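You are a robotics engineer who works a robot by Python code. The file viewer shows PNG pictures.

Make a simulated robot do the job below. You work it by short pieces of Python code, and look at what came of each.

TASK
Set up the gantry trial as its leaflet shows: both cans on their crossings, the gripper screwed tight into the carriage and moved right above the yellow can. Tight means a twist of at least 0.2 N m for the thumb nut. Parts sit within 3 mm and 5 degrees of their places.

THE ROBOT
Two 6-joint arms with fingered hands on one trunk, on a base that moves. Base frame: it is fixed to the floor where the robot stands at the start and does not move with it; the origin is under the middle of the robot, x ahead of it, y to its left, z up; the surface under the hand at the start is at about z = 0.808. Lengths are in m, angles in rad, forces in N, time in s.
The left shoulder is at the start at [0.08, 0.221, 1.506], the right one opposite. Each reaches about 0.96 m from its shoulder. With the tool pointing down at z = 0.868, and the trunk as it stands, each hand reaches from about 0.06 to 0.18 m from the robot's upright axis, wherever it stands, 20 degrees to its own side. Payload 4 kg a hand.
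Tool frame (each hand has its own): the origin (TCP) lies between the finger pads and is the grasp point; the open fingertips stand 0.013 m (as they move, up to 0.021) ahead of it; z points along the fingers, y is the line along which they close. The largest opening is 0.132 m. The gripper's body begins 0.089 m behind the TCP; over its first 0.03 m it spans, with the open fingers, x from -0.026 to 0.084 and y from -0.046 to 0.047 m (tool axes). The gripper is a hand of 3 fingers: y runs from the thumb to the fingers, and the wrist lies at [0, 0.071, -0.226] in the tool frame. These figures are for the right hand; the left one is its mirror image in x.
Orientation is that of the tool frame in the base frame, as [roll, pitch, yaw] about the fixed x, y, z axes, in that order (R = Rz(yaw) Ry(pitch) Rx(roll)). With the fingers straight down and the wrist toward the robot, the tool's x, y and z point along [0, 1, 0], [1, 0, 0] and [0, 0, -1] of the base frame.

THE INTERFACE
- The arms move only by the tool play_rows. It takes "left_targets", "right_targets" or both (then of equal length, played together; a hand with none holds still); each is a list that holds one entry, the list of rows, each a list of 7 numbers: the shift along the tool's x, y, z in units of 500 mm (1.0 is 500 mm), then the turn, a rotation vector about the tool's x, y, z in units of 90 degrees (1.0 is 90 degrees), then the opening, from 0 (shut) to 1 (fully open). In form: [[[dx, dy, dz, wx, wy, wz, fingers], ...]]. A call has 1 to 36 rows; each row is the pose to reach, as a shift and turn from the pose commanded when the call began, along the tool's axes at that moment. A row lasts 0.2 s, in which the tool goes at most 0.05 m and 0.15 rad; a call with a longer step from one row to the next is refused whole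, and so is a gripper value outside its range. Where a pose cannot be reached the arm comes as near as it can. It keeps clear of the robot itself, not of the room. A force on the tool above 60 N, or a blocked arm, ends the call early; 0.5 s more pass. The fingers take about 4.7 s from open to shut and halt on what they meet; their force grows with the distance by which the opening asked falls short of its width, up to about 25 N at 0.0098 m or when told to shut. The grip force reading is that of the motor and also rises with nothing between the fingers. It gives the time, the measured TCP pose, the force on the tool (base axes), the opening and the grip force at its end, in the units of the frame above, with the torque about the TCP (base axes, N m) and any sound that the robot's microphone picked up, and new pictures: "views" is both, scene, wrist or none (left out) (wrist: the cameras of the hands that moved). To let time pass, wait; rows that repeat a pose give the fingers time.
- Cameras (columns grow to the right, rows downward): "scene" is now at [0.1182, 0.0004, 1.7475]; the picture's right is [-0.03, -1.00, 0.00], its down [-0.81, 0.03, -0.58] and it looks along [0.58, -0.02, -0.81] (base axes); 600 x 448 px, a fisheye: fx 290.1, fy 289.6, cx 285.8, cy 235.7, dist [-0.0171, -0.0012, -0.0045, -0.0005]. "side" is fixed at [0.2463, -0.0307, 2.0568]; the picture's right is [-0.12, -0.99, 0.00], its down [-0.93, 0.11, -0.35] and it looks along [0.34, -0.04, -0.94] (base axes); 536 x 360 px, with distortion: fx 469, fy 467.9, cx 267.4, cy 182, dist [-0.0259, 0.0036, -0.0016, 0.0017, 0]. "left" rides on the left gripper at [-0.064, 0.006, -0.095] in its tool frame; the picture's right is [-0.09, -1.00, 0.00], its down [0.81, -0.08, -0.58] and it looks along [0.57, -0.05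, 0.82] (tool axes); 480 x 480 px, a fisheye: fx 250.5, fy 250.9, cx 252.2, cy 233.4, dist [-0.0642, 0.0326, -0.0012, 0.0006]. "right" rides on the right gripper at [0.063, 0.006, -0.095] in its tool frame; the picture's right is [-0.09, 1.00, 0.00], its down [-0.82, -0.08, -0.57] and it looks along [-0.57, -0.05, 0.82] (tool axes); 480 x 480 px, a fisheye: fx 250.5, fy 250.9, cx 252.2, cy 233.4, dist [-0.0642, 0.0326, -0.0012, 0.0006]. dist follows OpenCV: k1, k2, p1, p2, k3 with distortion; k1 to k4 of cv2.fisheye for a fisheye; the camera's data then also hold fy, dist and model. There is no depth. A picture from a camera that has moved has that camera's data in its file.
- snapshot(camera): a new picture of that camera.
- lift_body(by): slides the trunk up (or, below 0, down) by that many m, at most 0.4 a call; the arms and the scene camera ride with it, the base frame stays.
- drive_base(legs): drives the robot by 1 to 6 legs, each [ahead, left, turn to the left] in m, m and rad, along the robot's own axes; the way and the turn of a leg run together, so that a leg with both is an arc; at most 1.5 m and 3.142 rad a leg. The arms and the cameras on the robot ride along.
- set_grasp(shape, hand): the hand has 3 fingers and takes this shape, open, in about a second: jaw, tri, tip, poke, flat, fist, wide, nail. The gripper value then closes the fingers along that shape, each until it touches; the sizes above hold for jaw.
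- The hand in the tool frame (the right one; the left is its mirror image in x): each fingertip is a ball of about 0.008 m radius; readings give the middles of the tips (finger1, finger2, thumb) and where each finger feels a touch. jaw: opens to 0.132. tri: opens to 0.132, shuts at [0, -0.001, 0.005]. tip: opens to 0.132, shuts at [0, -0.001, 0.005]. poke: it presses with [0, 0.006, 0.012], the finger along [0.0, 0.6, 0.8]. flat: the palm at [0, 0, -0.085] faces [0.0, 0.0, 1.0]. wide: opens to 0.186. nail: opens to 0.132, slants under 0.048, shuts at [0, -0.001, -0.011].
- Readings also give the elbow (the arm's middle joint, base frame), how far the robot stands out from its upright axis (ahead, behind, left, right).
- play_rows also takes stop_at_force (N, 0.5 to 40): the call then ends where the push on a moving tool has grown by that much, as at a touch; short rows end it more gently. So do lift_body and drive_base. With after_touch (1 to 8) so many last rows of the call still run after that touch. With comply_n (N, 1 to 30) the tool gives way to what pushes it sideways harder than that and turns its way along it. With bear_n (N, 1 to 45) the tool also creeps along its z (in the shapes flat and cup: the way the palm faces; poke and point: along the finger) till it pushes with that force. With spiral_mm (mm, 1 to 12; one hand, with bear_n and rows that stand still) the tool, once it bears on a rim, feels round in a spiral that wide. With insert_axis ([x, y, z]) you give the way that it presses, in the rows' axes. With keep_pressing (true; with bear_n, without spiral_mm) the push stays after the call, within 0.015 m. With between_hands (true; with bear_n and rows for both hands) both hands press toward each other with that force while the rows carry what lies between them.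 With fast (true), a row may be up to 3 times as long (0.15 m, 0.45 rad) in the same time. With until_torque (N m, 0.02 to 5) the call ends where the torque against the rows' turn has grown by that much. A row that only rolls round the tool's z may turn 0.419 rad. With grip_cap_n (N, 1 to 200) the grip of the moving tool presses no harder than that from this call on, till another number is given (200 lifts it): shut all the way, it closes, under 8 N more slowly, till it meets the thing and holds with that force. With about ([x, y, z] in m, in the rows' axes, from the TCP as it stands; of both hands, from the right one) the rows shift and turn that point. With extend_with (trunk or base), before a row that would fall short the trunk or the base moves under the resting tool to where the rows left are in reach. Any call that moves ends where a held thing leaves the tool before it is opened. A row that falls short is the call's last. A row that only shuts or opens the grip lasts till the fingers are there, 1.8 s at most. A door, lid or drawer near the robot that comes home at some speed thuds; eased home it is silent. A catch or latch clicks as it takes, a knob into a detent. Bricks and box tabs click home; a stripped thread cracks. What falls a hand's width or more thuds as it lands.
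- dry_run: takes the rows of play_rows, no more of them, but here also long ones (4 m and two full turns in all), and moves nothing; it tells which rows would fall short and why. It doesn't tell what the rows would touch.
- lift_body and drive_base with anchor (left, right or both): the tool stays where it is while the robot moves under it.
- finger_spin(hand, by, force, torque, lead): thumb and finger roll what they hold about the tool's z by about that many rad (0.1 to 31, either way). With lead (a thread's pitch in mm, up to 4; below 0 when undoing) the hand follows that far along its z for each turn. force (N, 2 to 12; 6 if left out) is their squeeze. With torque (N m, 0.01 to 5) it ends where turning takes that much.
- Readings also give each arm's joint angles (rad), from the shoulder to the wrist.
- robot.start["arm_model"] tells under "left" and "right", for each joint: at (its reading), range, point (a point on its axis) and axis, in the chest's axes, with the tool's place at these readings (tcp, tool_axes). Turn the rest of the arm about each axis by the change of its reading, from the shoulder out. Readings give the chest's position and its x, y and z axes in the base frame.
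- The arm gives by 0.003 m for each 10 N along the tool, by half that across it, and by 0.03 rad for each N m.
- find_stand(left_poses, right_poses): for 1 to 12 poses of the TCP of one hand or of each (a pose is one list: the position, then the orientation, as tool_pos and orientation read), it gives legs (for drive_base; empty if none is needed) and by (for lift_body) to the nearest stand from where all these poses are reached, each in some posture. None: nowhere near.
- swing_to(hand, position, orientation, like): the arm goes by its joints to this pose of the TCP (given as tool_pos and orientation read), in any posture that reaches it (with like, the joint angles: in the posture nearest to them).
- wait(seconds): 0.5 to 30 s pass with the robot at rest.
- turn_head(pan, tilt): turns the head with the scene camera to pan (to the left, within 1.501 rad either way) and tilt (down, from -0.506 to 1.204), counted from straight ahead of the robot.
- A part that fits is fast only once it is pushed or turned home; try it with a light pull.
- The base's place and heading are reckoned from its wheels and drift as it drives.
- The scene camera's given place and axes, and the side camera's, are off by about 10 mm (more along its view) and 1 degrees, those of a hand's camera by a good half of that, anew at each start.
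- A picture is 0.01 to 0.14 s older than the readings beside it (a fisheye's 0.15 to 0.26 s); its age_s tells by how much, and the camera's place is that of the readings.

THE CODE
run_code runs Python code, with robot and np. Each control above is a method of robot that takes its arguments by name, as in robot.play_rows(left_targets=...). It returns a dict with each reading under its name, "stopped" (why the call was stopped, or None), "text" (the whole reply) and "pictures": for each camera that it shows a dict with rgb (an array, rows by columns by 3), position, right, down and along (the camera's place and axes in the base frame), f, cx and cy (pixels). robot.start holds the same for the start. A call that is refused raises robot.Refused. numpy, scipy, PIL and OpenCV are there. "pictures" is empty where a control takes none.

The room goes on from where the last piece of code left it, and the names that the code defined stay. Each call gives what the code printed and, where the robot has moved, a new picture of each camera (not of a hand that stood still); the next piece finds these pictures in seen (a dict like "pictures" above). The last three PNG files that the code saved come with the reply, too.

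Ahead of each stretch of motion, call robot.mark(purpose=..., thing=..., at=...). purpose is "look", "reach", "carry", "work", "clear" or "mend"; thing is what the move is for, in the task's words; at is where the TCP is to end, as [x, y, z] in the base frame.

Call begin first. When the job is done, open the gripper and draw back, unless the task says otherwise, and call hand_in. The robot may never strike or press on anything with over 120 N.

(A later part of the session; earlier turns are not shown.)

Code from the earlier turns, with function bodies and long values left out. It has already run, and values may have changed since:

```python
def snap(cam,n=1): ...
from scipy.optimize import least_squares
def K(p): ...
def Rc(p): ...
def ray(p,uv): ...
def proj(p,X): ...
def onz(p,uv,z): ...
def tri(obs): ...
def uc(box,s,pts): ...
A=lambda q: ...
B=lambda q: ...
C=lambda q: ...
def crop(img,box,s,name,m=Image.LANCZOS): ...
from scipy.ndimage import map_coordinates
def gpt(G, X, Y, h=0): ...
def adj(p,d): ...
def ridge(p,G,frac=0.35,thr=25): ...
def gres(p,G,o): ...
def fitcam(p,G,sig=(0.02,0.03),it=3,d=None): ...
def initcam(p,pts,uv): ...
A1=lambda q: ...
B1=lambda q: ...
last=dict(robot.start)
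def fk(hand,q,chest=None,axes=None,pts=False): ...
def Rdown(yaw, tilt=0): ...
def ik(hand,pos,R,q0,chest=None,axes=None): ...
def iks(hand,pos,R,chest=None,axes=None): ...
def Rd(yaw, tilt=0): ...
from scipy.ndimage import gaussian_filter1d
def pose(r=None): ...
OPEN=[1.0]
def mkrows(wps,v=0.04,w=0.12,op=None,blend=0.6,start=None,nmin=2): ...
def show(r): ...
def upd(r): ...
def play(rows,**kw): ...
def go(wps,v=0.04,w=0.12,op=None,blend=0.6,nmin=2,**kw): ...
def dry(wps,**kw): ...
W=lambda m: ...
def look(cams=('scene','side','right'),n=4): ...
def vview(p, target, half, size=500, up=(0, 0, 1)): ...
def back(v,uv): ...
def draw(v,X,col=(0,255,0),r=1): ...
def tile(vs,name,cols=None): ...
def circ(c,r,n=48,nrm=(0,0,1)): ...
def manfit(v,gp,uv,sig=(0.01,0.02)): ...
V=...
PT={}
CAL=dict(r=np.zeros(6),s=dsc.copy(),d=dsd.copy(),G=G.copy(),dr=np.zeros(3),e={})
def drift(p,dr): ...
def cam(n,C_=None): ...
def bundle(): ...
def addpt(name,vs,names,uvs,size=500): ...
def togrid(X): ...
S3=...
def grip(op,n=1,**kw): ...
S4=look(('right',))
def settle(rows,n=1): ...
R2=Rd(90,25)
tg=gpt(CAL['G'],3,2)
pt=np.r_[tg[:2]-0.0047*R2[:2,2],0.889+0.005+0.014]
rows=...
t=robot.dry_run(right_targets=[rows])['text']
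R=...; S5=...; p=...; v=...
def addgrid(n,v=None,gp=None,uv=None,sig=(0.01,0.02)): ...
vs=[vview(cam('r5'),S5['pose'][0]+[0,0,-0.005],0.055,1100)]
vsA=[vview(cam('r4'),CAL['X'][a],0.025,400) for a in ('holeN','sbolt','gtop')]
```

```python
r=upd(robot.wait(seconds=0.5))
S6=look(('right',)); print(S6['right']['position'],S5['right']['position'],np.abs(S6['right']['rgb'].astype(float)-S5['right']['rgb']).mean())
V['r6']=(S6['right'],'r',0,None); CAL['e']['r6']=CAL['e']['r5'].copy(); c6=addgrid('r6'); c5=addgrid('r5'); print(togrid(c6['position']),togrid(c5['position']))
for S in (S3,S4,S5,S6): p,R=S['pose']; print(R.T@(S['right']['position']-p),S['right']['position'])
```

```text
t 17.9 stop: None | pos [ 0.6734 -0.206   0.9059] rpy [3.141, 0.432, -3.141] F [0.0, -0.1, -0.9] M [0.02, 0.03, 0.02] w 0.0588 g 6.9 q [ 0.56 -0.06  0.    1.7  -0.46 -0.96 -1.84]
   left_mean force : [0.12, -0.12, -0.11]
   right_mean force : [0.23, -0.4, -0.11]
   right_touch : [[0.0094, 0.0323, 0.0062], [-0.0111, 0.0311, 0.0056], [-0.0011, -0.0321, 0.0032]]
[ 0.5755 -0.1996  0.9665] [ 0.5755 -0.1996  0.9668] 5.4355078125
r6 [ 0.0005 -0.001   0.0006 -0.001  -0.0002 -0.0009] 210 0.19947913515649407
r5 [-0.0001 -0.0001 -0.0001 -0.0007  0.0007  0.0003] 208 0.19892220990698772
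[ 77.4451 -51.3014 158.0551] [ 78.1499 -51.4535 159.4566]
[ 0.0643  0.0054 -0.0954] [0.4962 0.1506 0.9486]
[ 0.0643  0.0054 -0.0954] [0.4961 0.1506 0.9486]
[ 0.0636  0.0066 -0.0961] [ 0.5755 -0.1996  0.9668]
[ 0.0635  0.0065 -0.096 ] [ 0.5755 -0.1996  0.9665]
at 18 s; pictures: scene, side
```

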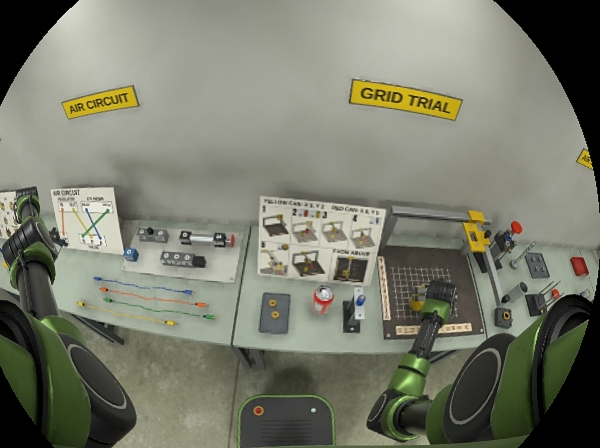

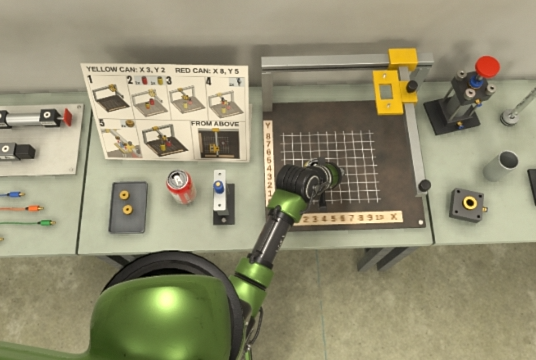

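```python
del V['r5']
addpt('holeN',vsA[:1],['r4'],[(179,212)]); addpt('sbolt',vsA[1:2],['r4'],[(181,207)]); addpt('gtop',vsA[2:],['r4'],[(180,197)])
LOOSE={'r1':3,'r2':3,'s2':3}
PITCH=[0.025]
def gpt(G,X,Y,h=0):
    X=np.asarray(X,float);Y=np.asarray(Y,float); s=G[4] if len(G)>4 else 0.025
    eY=np.array([np.cos(G[3]),np.sin(G[3]),0]); eX=np.array([np.sin(G[3]),-np.cos(G[3]),0])
    return np.array(G[:3])+s*(X[...,None]*eX+Y[...,None]*eY)+[0,0,h]
CAL['G']=np.r_[CAL['G'][:4],0.025]
EXTRA=[]
def bundle(ps=0.001,quiet=False):
    names=list(V); pn=list(PT)
    X0=[tri([(cam(n),uv) for n,uv in PT[a].items()])[0] for a in pn]
    def unp(x): return dict(r=x[:6],s=x[6:12],d=x[12:18],G=x[18:23],dr=x[23:26],e={n:x[26+6*i:32+6*i] for i,n in enumerate(names)}),x[26+6*len(names):].reshape(-1,3)
    def f(x):
        c,X=unp(x); r=[c['r']/([.004]*3+[.008]*3),c['s']/([.01]*3+[.015]*3),c['d']/([.012]*3+[.015]*3),c['dr']/[.005,.005,.006],[(c['G'][2]-0.811)/0.005,(c['G'][4]-0.025)/ps]]
        for g in EXTRA: r.append(g(c))
        for n in names:
            q=cam(n,c); r.append(c['e'][n]/([.0007]*3+[.002]*3)/LOOSE.get(n,1))
            if V[n][3] is not None: r.append(gres(q,c['G'],V[n][3])/0.5)
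            ii=[i for i,a in enumerate(pn) if n in PT[a]]
            if ii: r.append(((proj(q,X[ii])-np.array([PT[pn[i]][n] for i in ii]))/0.4).ravel())
        return np.concatenate(r)
    x0=np.concatenate([CAL['r'],CAL['s'],CAL['d'],CAL['G'],CAL['dr']]+[CAL['e'].get(n,np.zeros(6)) for n in names]+X0)
    s=least_squares(f,x0,x_scale=0.001,loss='soft_l1',f_scale=2,max_nfev=15); c,X=unp(s.x); CAL.update(c); CAL['X']=dict(zip(pn,X))
    sg=np.sqrt(np.diag(np.linalg.inv(s.jac.T@s.jac)))
    for k in('r','G','dr'): print(k,np.round(c[k]*1000,2))
    print('sig r',sg[:6],'G',sg[18:23]*1000)
    for n in names: print(n,np.round(c['e'][n]*1000,1),end='; ')
    print()
    if not quiet:
      for a in pn: print(a,CAL['X'][a],{n:float(np.round(np.linalg.norm(proj(cam(n),CAL['X'][a])[0]-uv),1)) for n,uv in PT[a].items()})
bundle()
def edge(p,c,n,w=5,t=None):
    # strongest colour edge near pixel c along normal n
    s=np.arange(-w,w+.01,0.25); t=np.array([-n[1],n[0]]); im=p['rgb'].astype(float)
    pr=np.mean([[map_coordinates(im[...,k],((c+a*t)[None]+s[:,None]*n)[:,::-1].T,order=1) for k in range(3)] for a in(-1,0,1)],0)
    g=np.linalg.norm(gaussian_filter1d(pr,2,axis=1,order=1),axis=0); m=g.argmax()
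    return (c+s[m]*n,g[m]*4) if 1<m<len(s)-2 else (None,0)
def cylsil(p,top,ax,r,hs):
    out=[]
    for h in hs:
        c=top-ax*h; d=p['position']-c; d-=ax*(d@ax); D=np.linalg.norm(d); d/=D; e=np.cross(ax,d); ca=r/D
        for sg in(1,-1): n=ca*d+sg*np.sqrt(1-ca*ca)*e; out.append((c+r*n,n))
    return out
def cyledges(p,top,ax,r,hs,w):
    E=[]
    for X,n in cylsil(p,top,ax,r,hs):
        u=proj(p,[X,X+0.001*n]); nn=u[1]-u[0]; nn/=np.linalg.norm(nn); e,g=edge(p,u[0],nn,w)
        if e is not None and g>8: E.append(e)
    return np.array(E)
def cylres(p,E,top,ax,r):
    d=ray(p,E); m=np.cross(d,ax); m/=np.linalg.norm(m,axis=1)[:,None]; return np.abs(m@(top-p['position']))-r
def axf(a,b): v=np.array([a,b,1.]); return v/np.linalg.norm(v)
def fitcyl(p,top,r=0.033,hs=np.arange(0.022,0.098,0.002),ws=(9,4,3),tiltsig=0.05):
    x=np.r_[top[:2],0,0]
    for w in ws:
        E=cyledges(p,np.r_[x[:2],top[2]],axf(*x[2:]),r,hs,w)
        s=least_squares(lambda x:np.r_[cylres(p,E,np.r_[x[:2],top[2]],axf(*x[2:]),r)/0.0002,x[2:]/tiltsig],x,loss='cauchy',x_scale=0.001); x=s.x
    return np.r_[x[:2],top[2]],axf(*x[2:]),E
p,R=S6['pose']; c6=cam('r6'); top=p+R@[-0.001,0,0.0047]+[0,0,0.037]
t,ax,E=fitcyl(c6,top); print(togrid(t),ax,togrid(t-ax*0.115),'tool',R.T@(t-0.037*ax-p))
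v=vview(c6,p-[0,0,0.01],0.065,1100); draw(v,c6['position']+ray(c6,E),(255,0,0),2); draw(v,circ(t,0.027,nrm=ax)); draw(v,circ(t-ax*0.104,0.033,nrm=ax)); draw(v,[a for a,b in cylsil(c6,t,ax,0.033,np.arange(0.02,0.1,0.002))]); tile([v],'a.png')
for n,a in(('r2','yel'),('r2','red'),('r1','red'),('r4','yel')):
    t2,ax2,E2=fitcyl(cam(n),CAL['X'][a],ws=(6,3,2) if n=='r4' else (3,2)); print(n,a,t2-CAL['X'][a],ax2)
```

```text
r [-2.15  3.28  0.41 -8.59  5.12  2.74]
G [ 635.42 -128.57  809.28  -87.28   25.32]
dr [ 0.85 -2.81 -0.76]
sig r [0.0013 0.0025 0.0021 0.0016 0.0025 0.0021] G [1.3456 1.3817 3.1538 2.8992 0.0743]
r0 [ 0.1 -0.2  0.3 -0.7 -1.1 -0.3]; r1 [-0.3 -0.2 -0.6  0.4  1.4 -0. ]; r2 [0.3 1.7 1.4 3.1 0.5 0.4]; s1 [ 0.   0.1  0.1 -0.1 -0.  -0.1]; s2 [-0.5 -0.5 -1.1  2.2 -1.2 -1.1]; d1 [-0.  0.  0. -0. -0. -0.]; r4 [-0.1  0.   0.2  0.4  0.2  0.3]; r6 [-0.1  0.1 -0.5 -0.6  1.   0.1]; 
holeN [0.6089 0.0486 0.9269] {'r1': 0.5, 'r2': 0.3, 'd1': 0.2, 'r4': 0.2}
holeF [0.6921 0.0415 0.9274] {'r1': 0.5, 'r2': 0.3, 'd1': 0.3}
sbolt [0.6028 0.0491 0.8109] {'r1': 0.4, 'r2': 0.3, 'd1': 0.2, 'r4': 0.1}
gtop [0.6493 0.0456 0.9696] {'r1': 0.2, 'r2': 0.4, 'd1': 0.4, 'r4': 0.2}
red [0.6936 0.1518 0.9206] {'r1': 0.4, 'r2': 0.2, 'd1': 0.2}
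yel [0.5917 0.1813 0.9196] {'r2': 0.0, 'd1': 0.0}
nutF [0.7036 0.3182 0.8229] {'s2': 0.1, 'r2': 0.1, 'd1': 0.1}
nutN [0.66   0.3092 0.8234] {'s2': 0.1, 'r2': 0.1, 'd1': 0.2}
pFL [ 0.8751 -0.3694  1.0484] {'s1': 0.3, 's2': 0.3, 'd1': 0.2}
pNL [ 0.7547 -0.3564  1.0493] {'s1': 0.6, 's2': 0.4, 'd1': 0.1}
pNR [ 0.7503 -0.4191  1.0486] {'s1': 0.3, 's2': 0.1, 'd1': 0.1}
knob [ 0.806  -0.4459  1.079 ] {'s1': 0.4, 's2': 0.3, 'd1': 0.2, 'r1': 0.2}
[ 74.4879  45.1925 129.7692] [-0.0243 -0.0122  0.9996] [72.8467 47.8532 14.8117] tool [ 0.0003 -0.0003  0.0041]
r2 yel [ 0.0018 -0.0003  0.    ] [0.0312 0.0038 0.9995]
r2 red [ 0.0139 -0.0002  0.    ] [ 0.0967 -0.0193  0.9951]
r1 red [-0.0078 -0.0031  0.    ] [-0.3531 -0.2338  0.9059]
r4 yel [0.0076 0.0021 0.    ] [-0.0008  0.0018  1.    ]
at 18 s; pictures: a.png
```

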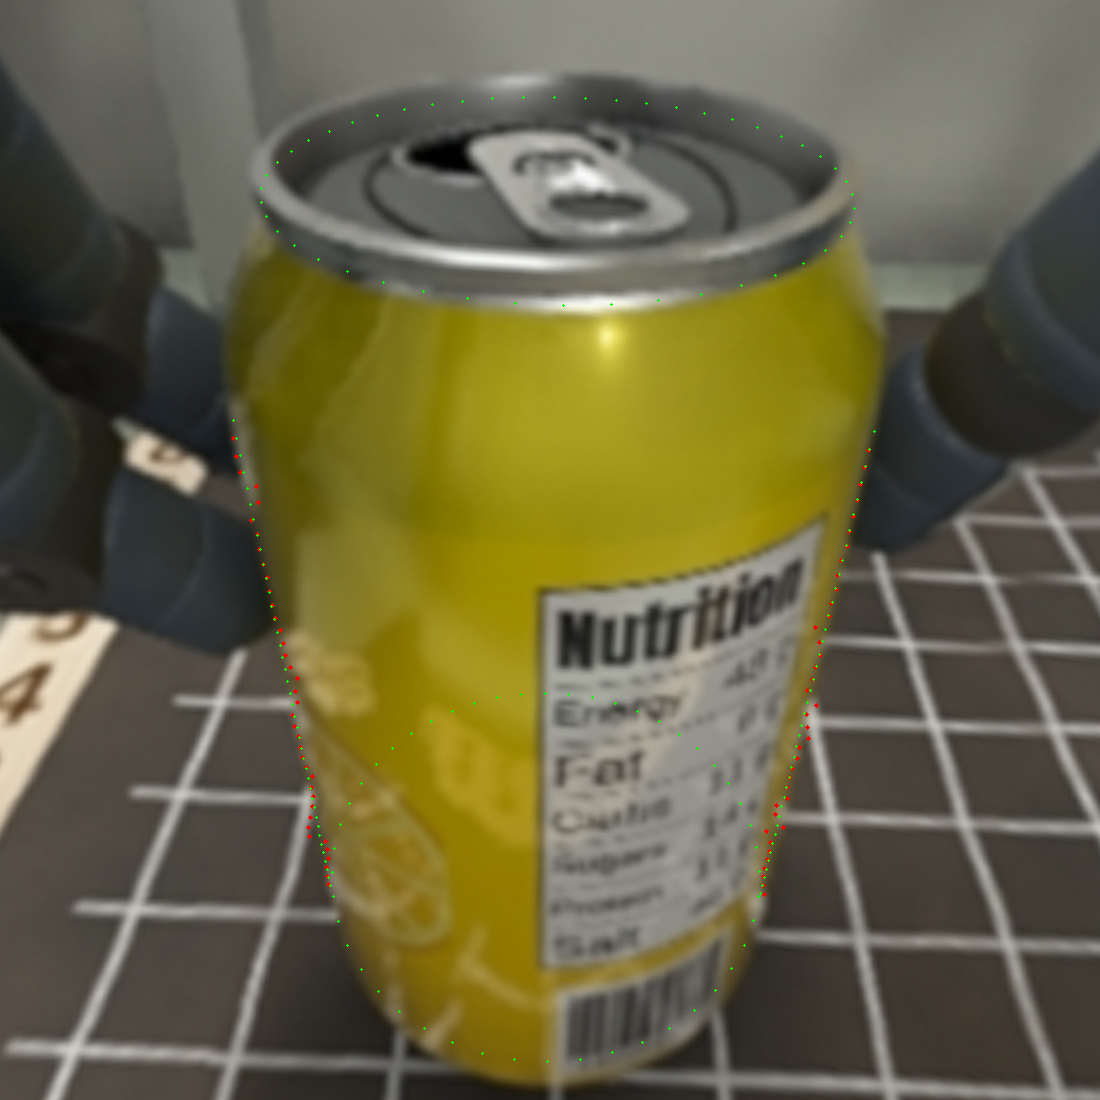

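```python
EXTRA[:]=[lambda c:[(c['G'][4]-0.0254)/0.00002]]
bundle()
# compare can outline before grip (r3), after grip (r4) and now
vs=[]
for S in (S3,S4,S6):
    q=dict(cam('r6')); q['rgb']=S['right']['rgb']; vs.append(vview(q,p-[0,0,0.01],0.07,1000)['rgb'][:,170:840])
tile(vs[1:],'a.png')
vs=[vview(cam('r4'),CAL['X']['red']-[0,0,0.04],0.075,700),vview(cam('r1'),CAL['X']['red']-[0,0,0.055],0.075,700)]
for v in vs:
    t=CAL['X']['red']; draw(v,circ(t,0.027)); draw(v,circ(t-[0,0,0.109],0.033)); draw(v,[a for a,b in cylsil(v,t,axf(0,0),0.033,np.arange(0.02,0.1,0.004))])
tile(vs,'b.png')
```

```text
r [-1.79  2.76  0.56 -8.57  5.41  2.68]
G [ 635.52 -128.3   808.24  -87.16   25.39]
dr [ 0.57 -2.74 -0.78]
sig r [0.0012 0.0024 0.0021 0.0016 0.0025 0.0021] G [1.3444 1.3612 2.9818 2.8851 0.0196]
r0 [ 0.1 -0.2  0.2 -0.7 -1.1 -0.3]; r1 [-0.3 -0.2 -1.   0.4  1.1 -0. ]; r2 [0.7 1.7 1.2 2.6 0.8 0.4]; s1 [ 0.   0.1  0.1 -0.1  0.  -0.1]; s2 [-0.7 -0.5 -1.1  2.4 -1.7 -1.1]; d1 [-0.  0.  0. -0. -0. -0.]; r4 [ 0.1 -0.   0.2  0.5  0.5  0.4]; r6 [-0.4  0.1 -0.4 -0.6  0.7  0. ]; 
holeN [0.6087 0.0492 0.9263] {'r1': 0.5, 'r2': 0.3, 'd1': 0.2, 'r4': 0.2}
holeF [0.6921 0.0421 0.9267] {'r1': 0.5, 'r2': 0.3, 'd1': 0.4}
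sbolt [0.6027 0.0497 0.8102] {'r1': 0.4, 'r2': 0.2, 'd1': 0.2, 'r4': 0.1}
gtop [0.6492 0.0462 0.969 ] {'r1': 0.2, 'r2': 0.4, 'd1': 0.4, 'r4': 0.2}
red [0.6937 0.1526 0.9199] {'r1': 0.4, 'r2': 0.2, 'd1': 0.2}
yel [0.5915 0.1822 0.9189] {'r2': 0.0, 'd1': 0.1}
nutF [0.7038 0.3196 0.8218] {'s2': 0.1, 'r2': 0.1, 'd1': 0.1}
nutN [0.6601 0.3105 0.8222] {'s2': 0.1, 'r2': 0.1, 'd1': 0.2}
pFL [ 0.8757 -0.3696  1.0481] {'s1': 0.3, 's2': 0.3, 'd1': 0.2}
pNL [ 0.755  -0.3566  1.0491] {'s1': 0.6, 's2': 0.4, 'd1': 0.1}
pNR [ 0.7506 -0.4195  1.0483] {'s1': 0.3, 's2': 0.1, 'd1': 0.2}
knob [ 0.8065 -0.4464  1.0788] {'s1': 0.3, 's2': 0.3, 'd1': 0.2, 'r1': 0.2}
at 18 s; pictures: a.png, b.png
```

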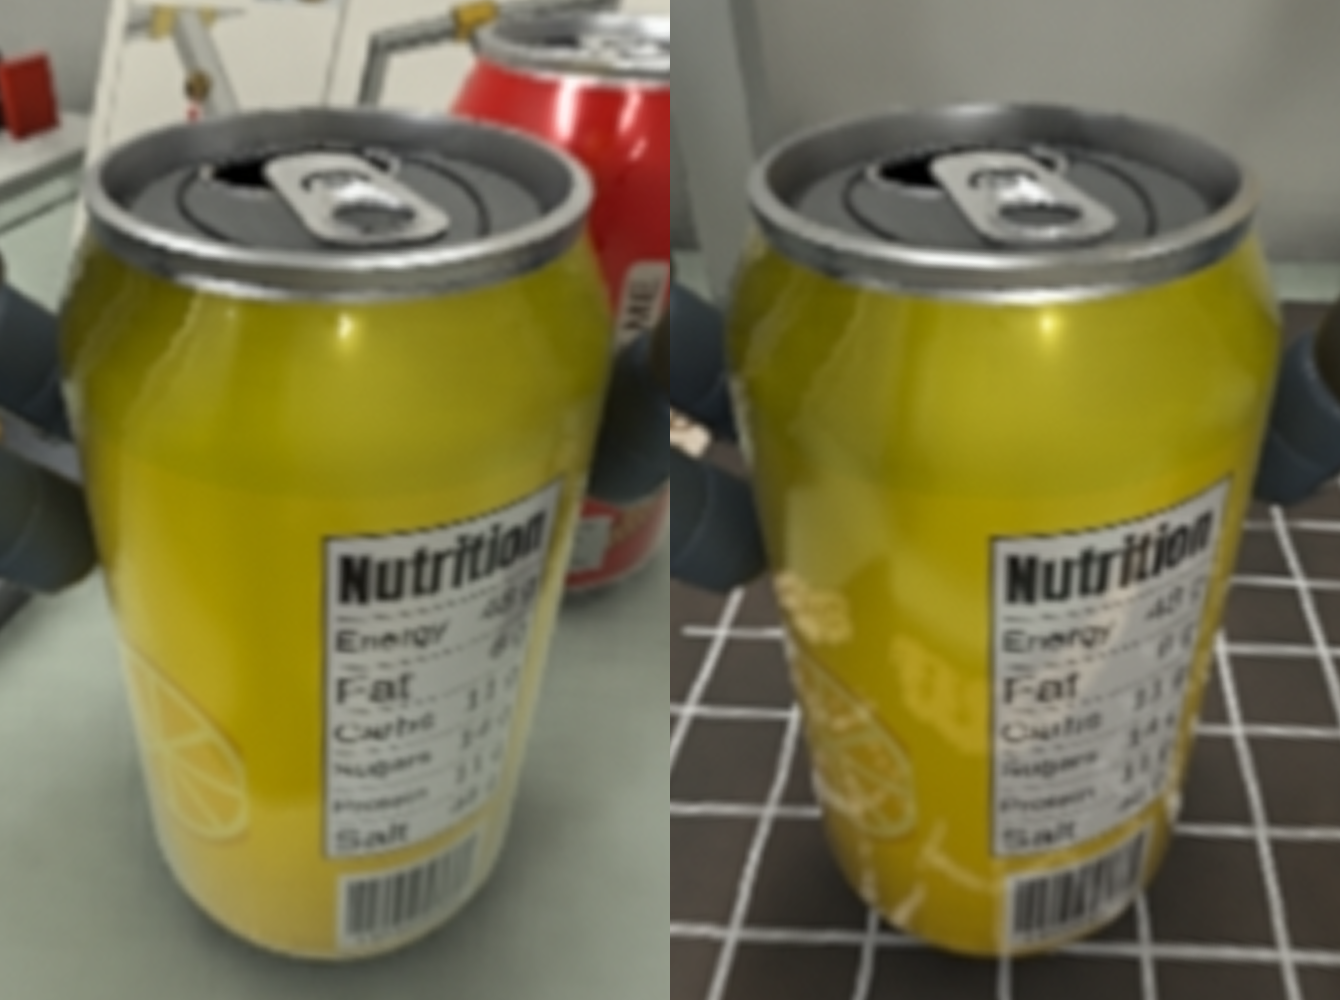

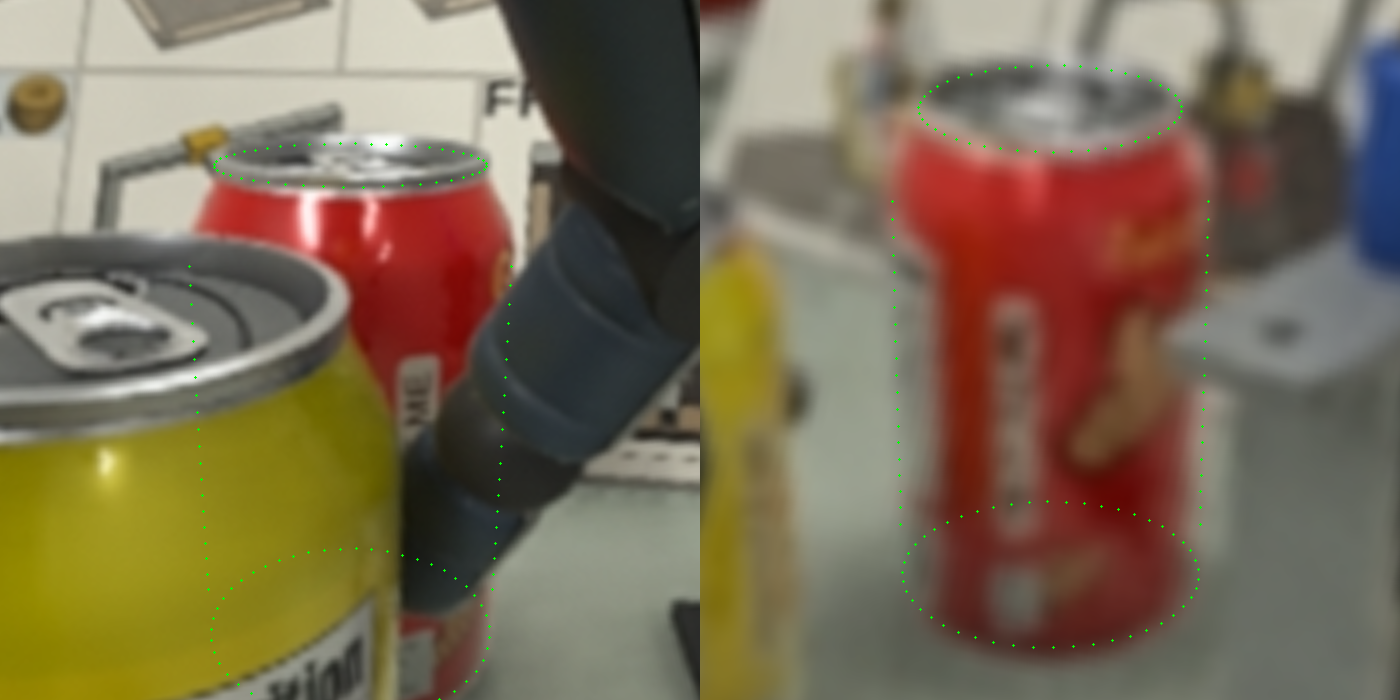

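```python
c6=addgrid('r6'); v=vview(cam('r6'),p-[0,0,0.01],0.07,1000)
rim=back(v,[(749-500,188),(1257-500,185)])
top=p+R@[-0.001,0,0.0047]+[0,0,0.040]
for ts in (0.05,0.005):
    t,ax,E=fitcyl(c6,top,hs=np.arange(0.022,0.108,0.001),tiltsig=ts); print(togrid(t),ax,togrid(t-ax*0.04),togrid(t-ax*0.122),'tool',R.T@(t-0.04*ax-p),'rim r',cylres(c6,rim,t,ax,0))
s=least_squares(lambda x:cylres(c6,rim,np.r_[x,top[2]],axf(0,0),0.027)*1000,top[:2]); print('from rim',togrid(np.r_[s.x,top[2]]))
print('from touch',togrid(p+R@[-0.001,0.0,0.0047]+c6['position']-adj(V['r6'][0],CAL['r'])['position']))
v=vview(c6,p-[0,0,0.01],0.07,1300); draw(v,c6['position']+ray(c6,E),(255,0,0),1); draw(v,circ(t,0.027,nrm=ax)); draw(v,circ(t-ax*0.112,0.033,nrm=ax)); draw(v,[a for a,b in cylsil(c6,t,ax,0.033,np.arange(0.02,0.1,0.002))]); tile([v],'a.png')
```

```text
r6 [-0.0002 -0.0001 -0.0001 -0.0005  0.0007  0.0003] 210 0.19948424856383407
[ 74.6522  45.2375 133.8111] [-0.0137 -0.0087  0.9999] [74.256  45.7538 93.8164] [73.4439 46.8124 11.8272] tool [ 0.0005 -0.0003  0.004 ] rim r [0.0272 0.0269]
[ 74.6221  45.3332 133.8111] [-0.011  -0.0083  0.9999] [74.255  45.7418 93.8149] [73.5026 46.5795 11.8226] tool [ 0.0005 -0.0003  0.004 ] rim r [0.0272 0.0269]
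from rim [ 74.4709  45.0728 133.8111]
from touch [74.3986 46.9605 94.0642]
at 18 s; pictures: a.png
```

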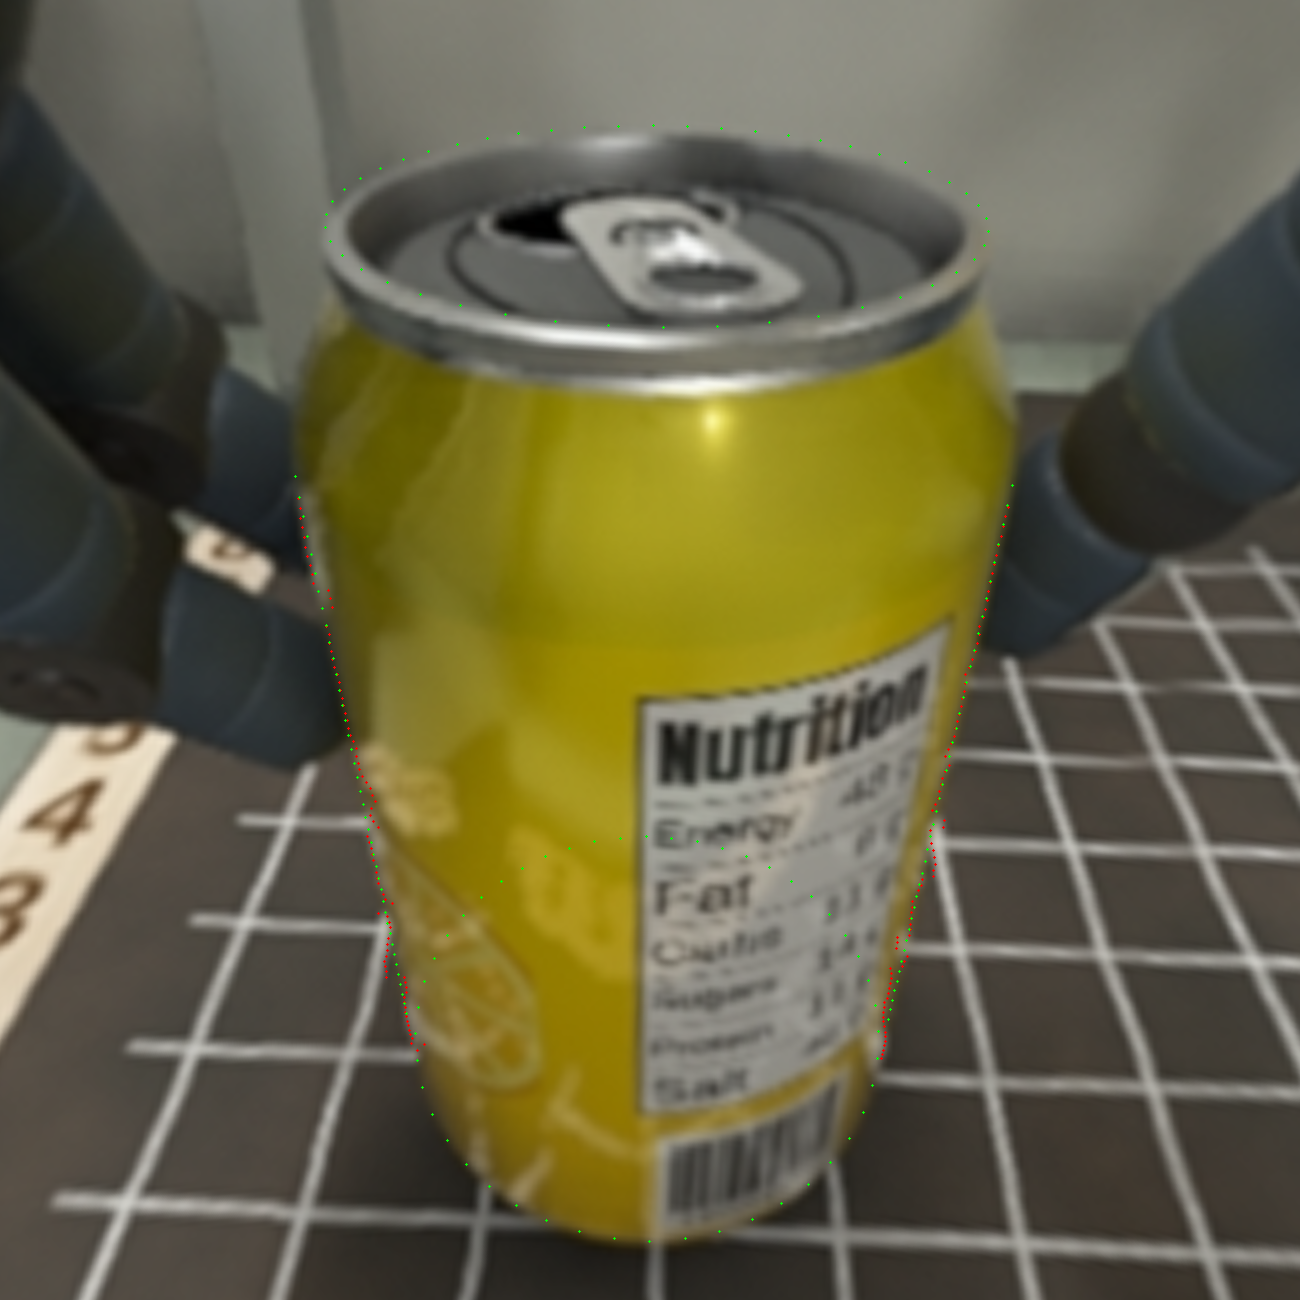

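```python
def gv(X,Y,Z=0):
    th=CAL['G'][3]; return 0.001*(X*np.array([np.sin(th),-np.cos(th),0])+Y*np.array([np.cos(th),np.sin(th),0])+[0,0,Z])
def relrows(ds,rots=None,op=None):
    p,R=pose(); o=OPEN[0] if op is None else op; rots=rots if rots is not None else [np.zeros(3)]*len(ds)
    return [[float(x) for x in (*(R.T@np.array(d)/0.5),*(R.T@np.array(w)/(np.pi/2)),o)] for d,w in zip(ds,rots)]
def shot(n,cams=('right',),w=0.5):
    if w: upd(robot.wait(seconds=w))
    S=look(cams); S['tips']=np.array(last['right_fingertips']); SS[n]=S; V[n]=(S['right'],'r',0,None); return S
SS={}
zs=[-1.5,-4,-6,-7.5,-8.5,-9.3,-10,-10.6,-11.2,-11.8,-12.4,-13]
r=play(relrows([gv(2.5*min(1,(i+1)/3),4.2*min(1,(i+1)/3),z) for i,z in enumerate(zs)]),stop_at_force=2)
S=shot('r7'); c7=addgrid('r7'); p,R=S['pose']
t,ax,E=fitcyl(c7,p+R@[0,0,0.0047]+[0,0,0.039],hs=np.arange(0.022,0.108,0.001)); print(togrid(t),ax,togrid(t-ax*0.04),togrid(t-ax*0.122))
```

```text
t 20.8 stop: stopped in row 12 (right hand): the force on the tool changed by as much as was asked; the commanded pose now lies on the row's line, as far along as the tool got | pos [ 0.6774 -0.2096  0.8953] rpy [3.141, 0.432, -3.141] F [-0.5, 0.8, 1.8] M [-0.02, 0.01, -0.03] w 0.0588 g 7.3 q [ 0.57 -0.05  0.    1.65 -0.48 -0.93 -1.82]
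   right_touch : [[0.009, 0.032, 0.0059], [-0.0114, 0.0313, 0.005], [-0.0006, -0.0315, 0.0039]]
   right joints allow a turn about the tool's z of : [5.411, -0.698]
   stopped in row 12 (right hand) : the force on the tool changed by as much as was asked; the commanded pose now lies on the row's line, as far along as the tool got
t 21.3 stop: None | pos [ 0.6773 -0.2096  0.8953] rpy [3.141, 0.432, -3.141] F [0.7, 1.0, 1.4] M [0.03, -0.01, -0.01] w 0.0588 g 7.0 q [ 0.57 -0.05  0.    1.65 -0.48 -0.93 -1.82]
   left_mean force : [0.21, -0.39, -0.13]
   right_mean force : [0.31, -0.23, 1.17]
   right_touch : [[0.0092, 0.0328, 0.0062], [-0.0114, 0.0302, 0.0056], [-0.0009, -0.0316, 0.0038]]
r7 [-0.0002 -0.0006  0.0004  0.0004  0.0015 -0.0006] 206 0.2088894165089014
[ 77.2067  49.3994 121.7924] [-0.0129 -0.0032  0.9999] [77.0338 49.9022 81.7959] [76.6794 50.933  -0.1968]
at 21 s; pictures: scene, right, side
```

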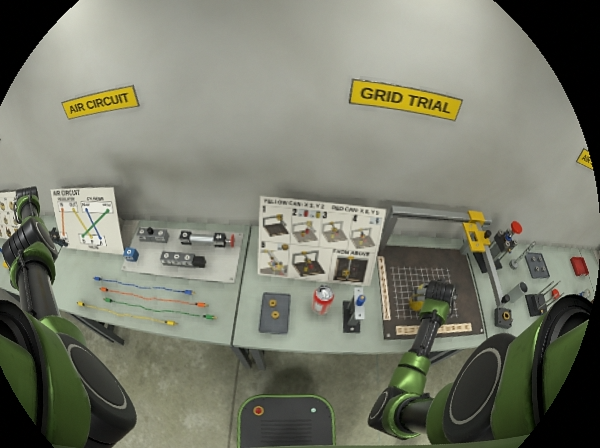

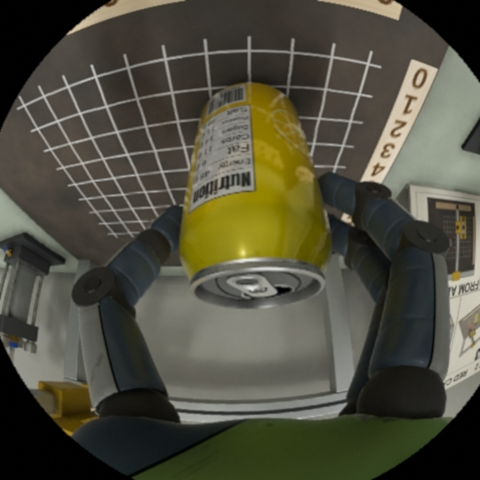

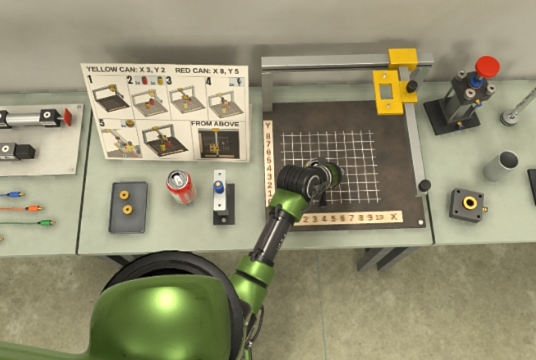

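```python
robot.mark(purpose='clear',thing='yellow can',at=pose()[0].tolist())
r=grip(W(0.092),1)
S=shot('r8'); c8=addgrid('r8'); p,R=S['pose']
for ts in (0.05,0.001):
    t,ax,E=fitcyl(c8,gpt(CAL['G'],3,2,0.121),hs=np.arange(0.022,0.108,0.001),tiltsig=ts); print(togrid(t),ax,togrid(t-ax*0.04),togrid(t-ax*0.122))
```

```text
t 22.6 stop: None | pos [ 0.6773 -0.2096  0.895 ] rpy [3.141, 0.432, -3.141] F [-0.6, -1.0, 0.4] M [0.02, 0.02, 0.03] w 0.0913 g 0.1 q [ 0.57 -0.05  0.    1.65 -0.48 -0.93 -1.82]
   left_mean force : [0.03, -0.03, 0.1]
   right_mean force : [0.15, 0.18, 0.48]
   right joints allow a turn about the tool's z of : [5.411, -0.698]
t 23.2 stop: None | pos [ 0.6774 -0.2096  0.895 ] rpy [3.141, 0.432, -3.141] F [0.3, -0.5, -0.3] M [0.01, 0.01, 0.02] w 0.0915 g 0.0 q [ 0.57 -0.05  0.    1.65 -0.48 -0.93 -1.82]
   left_mean force : [-0.58, -0.12, 0.08]
   right_mean force : [0.08, -0.26, -0.05]
r8 [-0.0002 -0.0006  0.0003  0.      0.0017 -0.0005] 207 0.2125372708771529
[ 76.6966  49.6968 121.    ] [-0.0056  0.0006  1.    ] [76.7014 49.9207 81.0006] [76.7113 50.3798 -0.9981]
[ 76.6887  50.0213 121.    ] [-0.0004 -0.      1.    ] [76.6857 50.0353 81.    ] [76.6795 50.064  -1.    ]
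at 23 s; pictures: scene, right, side
```

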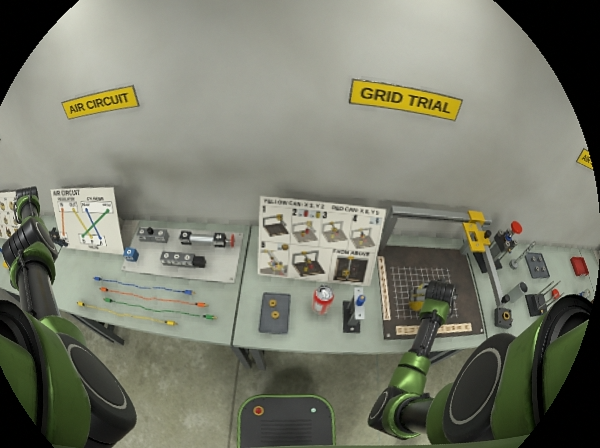

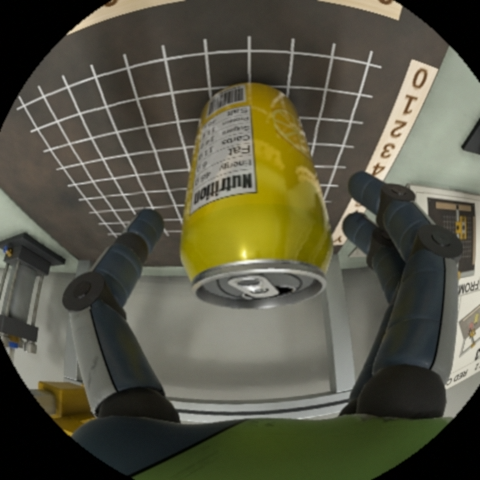

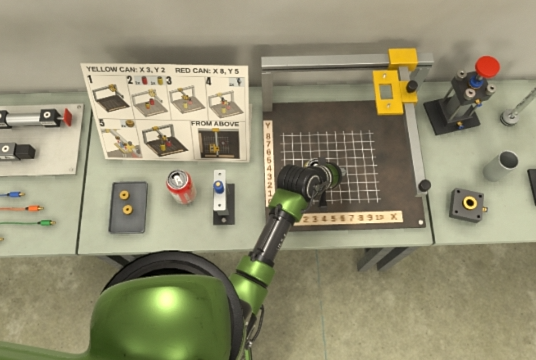

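```python
def safe(rows,mark=None,**kw):
    t=robot.dry_run(right_targets=[rows])['text']
    if not t.startswith('every'): raise RuntimeError(t)
    if mark: robot.mark(purpose=mark[0],thing=mark[1],at=[float(x) for x in mark[2]])
    return play(rows,**kw)
p,R=pose(); Rg=Rd(88,25); c=CAL['X']['red']-[0,0,0.036]; pg=c-0.0047*Rg[:,2]; pre=pg+[-0.012,0,0.095]
rows=mkrows([(p+[-0.008,0,0.06],R,0.025),((0.665,-0.16,1.01),R),((0.672,0.0,1.03),Rd(92,25)),(pre+[-0.003,-0.005,0.04],Rd(90,25)),(pre,Rg)],v=0.04)
r=safe(rows,('reach','red can',pg))
S=shot('r9',('right','scene','side'))
v=vview(cam('r9'),(0.88,0.06,0.98),0.14,1000); tile([v],'a.png')
vsA=[vview(cam('r9'),CAL['X'][a],0.045,500) for a in ('red','gtop','nutF')]
draw(vsA[0],circ(CAL['X']['red'],0.027)); tile(vsA,'b.png')
```

```text
t 26.8 stop: None | pos [0.6788 0.1531 0.9838] rpy [3.137, 0.443, 3.101] F [-0.4, -0.4, 0.9] M [0.03, -0.03, 0.03] w 0.0916 g 0.0 q [-0.5  -0.06  0.    1.92 -0.83 -1.81 -1.1 ]
   right joints allow a turn about the tool's z of : [0.349, -1.745]
t 27.3 stop: None | pos [0.6788 0.153  0.9838] rpy [3.137, 0.443, 3.101] F [-0.6, -0.1, 0.7] M [0.02, -0.01, 0.0] w 0.0916 g 0.1 q [-0.5  -0.06  0.    1.92 -0.83 -1.81 -1.1 ]
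   left_mean force : [-0.11, 0.2, -0.16]
   right_mean force : [0.05, 0.0, -0.16]
at 27 s; pictures: scene, right, side, a.png, b.png
```

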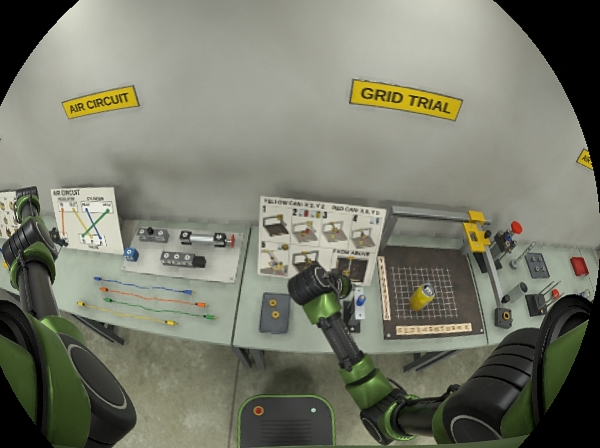

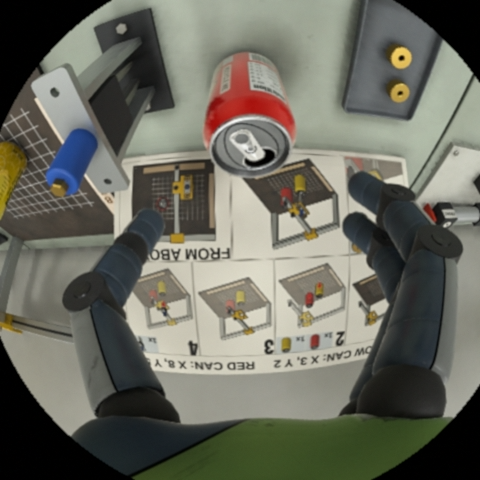

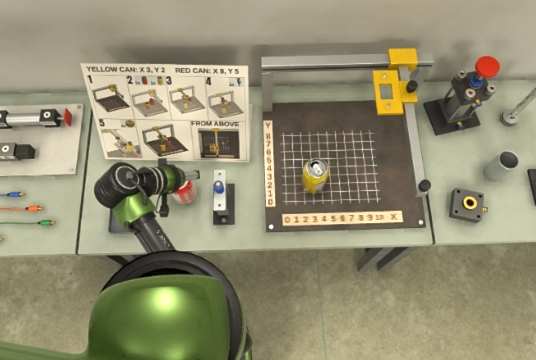

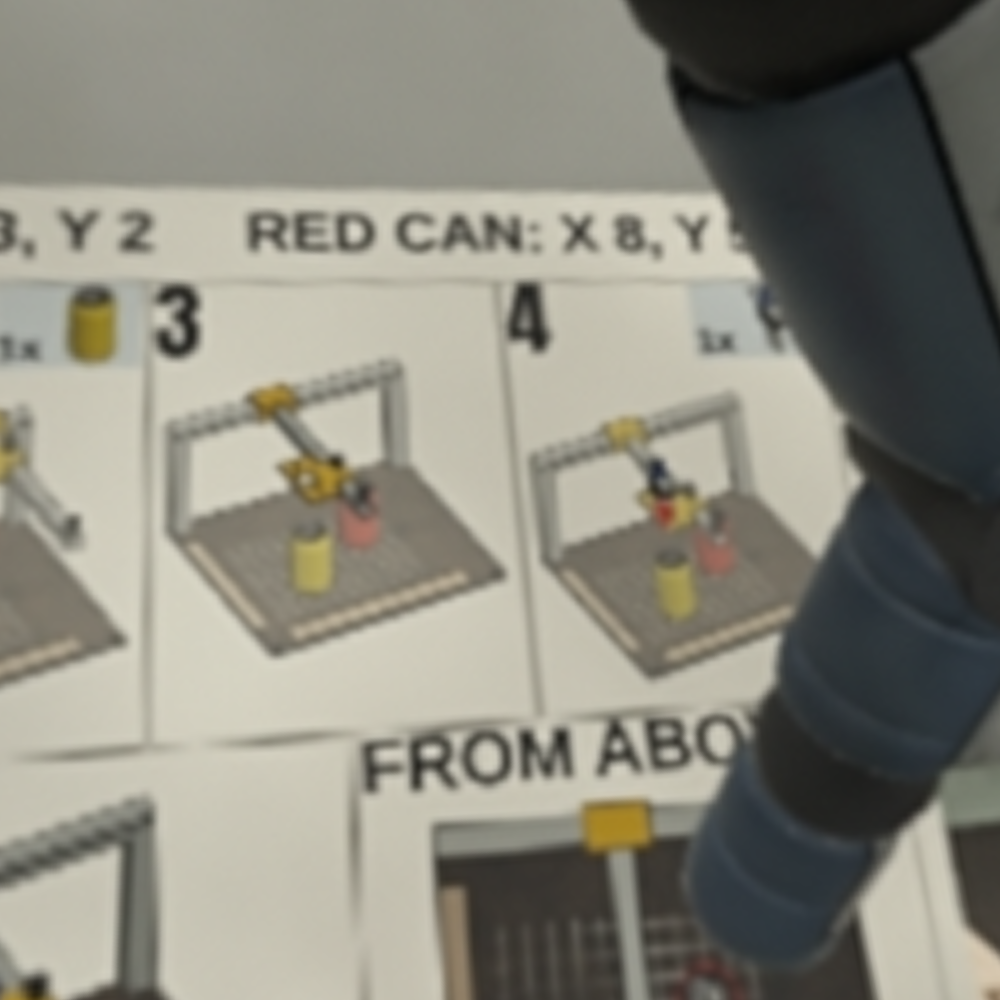

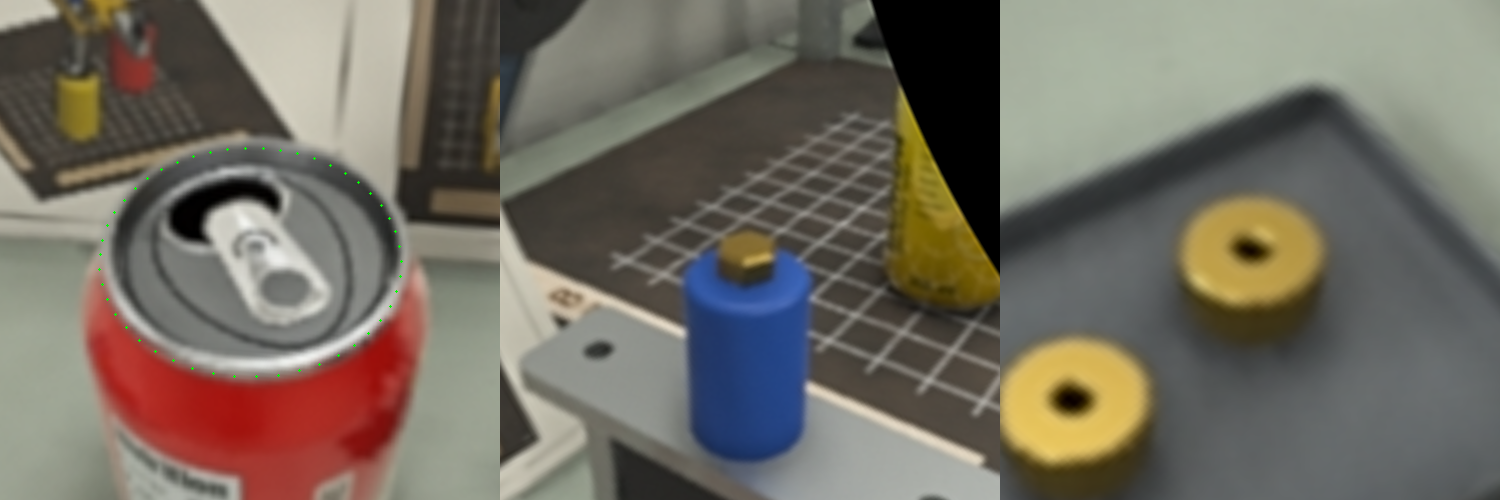

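```python
addpt('red',vsA[:1],['r9'],[(253,248)]); addpt('gtop',vsA[1:2],['r9'],[(747,244)]); addpt('holeF',vsA[1:2],['r9'],[(598,349)]); addpt('nutF',vsA[2:],['r9'],[(1252,247)]); addpt('nutN',vsA[2:],['r9'],[(1073,397)])
del PT['holeF']['r2']
addgrid('r9',sig=(0.002,0.005)); del V['r7']
vsB=[vview(cam('r9'),CAL['X'][a],0.02,400) for a in ('holeN','sbolt')]; tile(vsB,'b.png')
v=vview(cam('r9'),(0.65,0.046,0.89),0.09,1000); tile([v],'a.png')
c=CAL['X']['red']+[-0.0005,-0.0005,-0.036]; pg=c-0.0047*Rg[:,2]
r=safe(mkrows([(pg+[-0.004,0,0.04],Rg),(pg,Rg,0.02)],v=0.03))
r=grip(0,2,grip_cap_n=7); print(r['right_fingertips'])
```

```text
r9 [ 0.0015  0.0002 -0.0001  0.0007  0.0006  0.0005] 100 0.1062159821981113
t 29.1 stop: None | pos [0.6915 0.1519 0.8889] rpy [-3.142, 0.432, 3.109] F [-0.1, -0.6, 0.2] M [-0.02, 0.0, -0.02] w 0.0916 g 0.1 q [-0.48 -0.04  0.    1.62 -0.8  -1.61 -0.92]
   right joints allow a turn about the tool's z of : [4.189, -1.745]
t 31.3 stop: None | pos [0.6913 0.1519 0.8888] rpy [-3.142, 0.432, 3.109] F [0.2, 0.1, -0.5] M [0.01, 0.03, 0.0] w 0.0583 g 7.0 q [-0.48 -0.04  0.    1.62 -0.8  -1.61 -0.92]
   left_mean force : [0.22, -0.08, 0.0]
   right_mean force : [-0.14, 0.1, -0.06]
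   right_touch : [[0.0109, 0.0319, 0.005], [-0.0099, 0.0313, 0.0041], [-0.0001, -0.0318, 0.004]]
   right joints allow a turn about the tool's z of : [4.189, -1.745]
[[0.0124, 0.0374, 0.005], [-0.0119, 0.0372, 0.0045], [0.0, -0.038, 0.0038]]
at 31 s; pictures: scene, right, side, b.png, a.png
```

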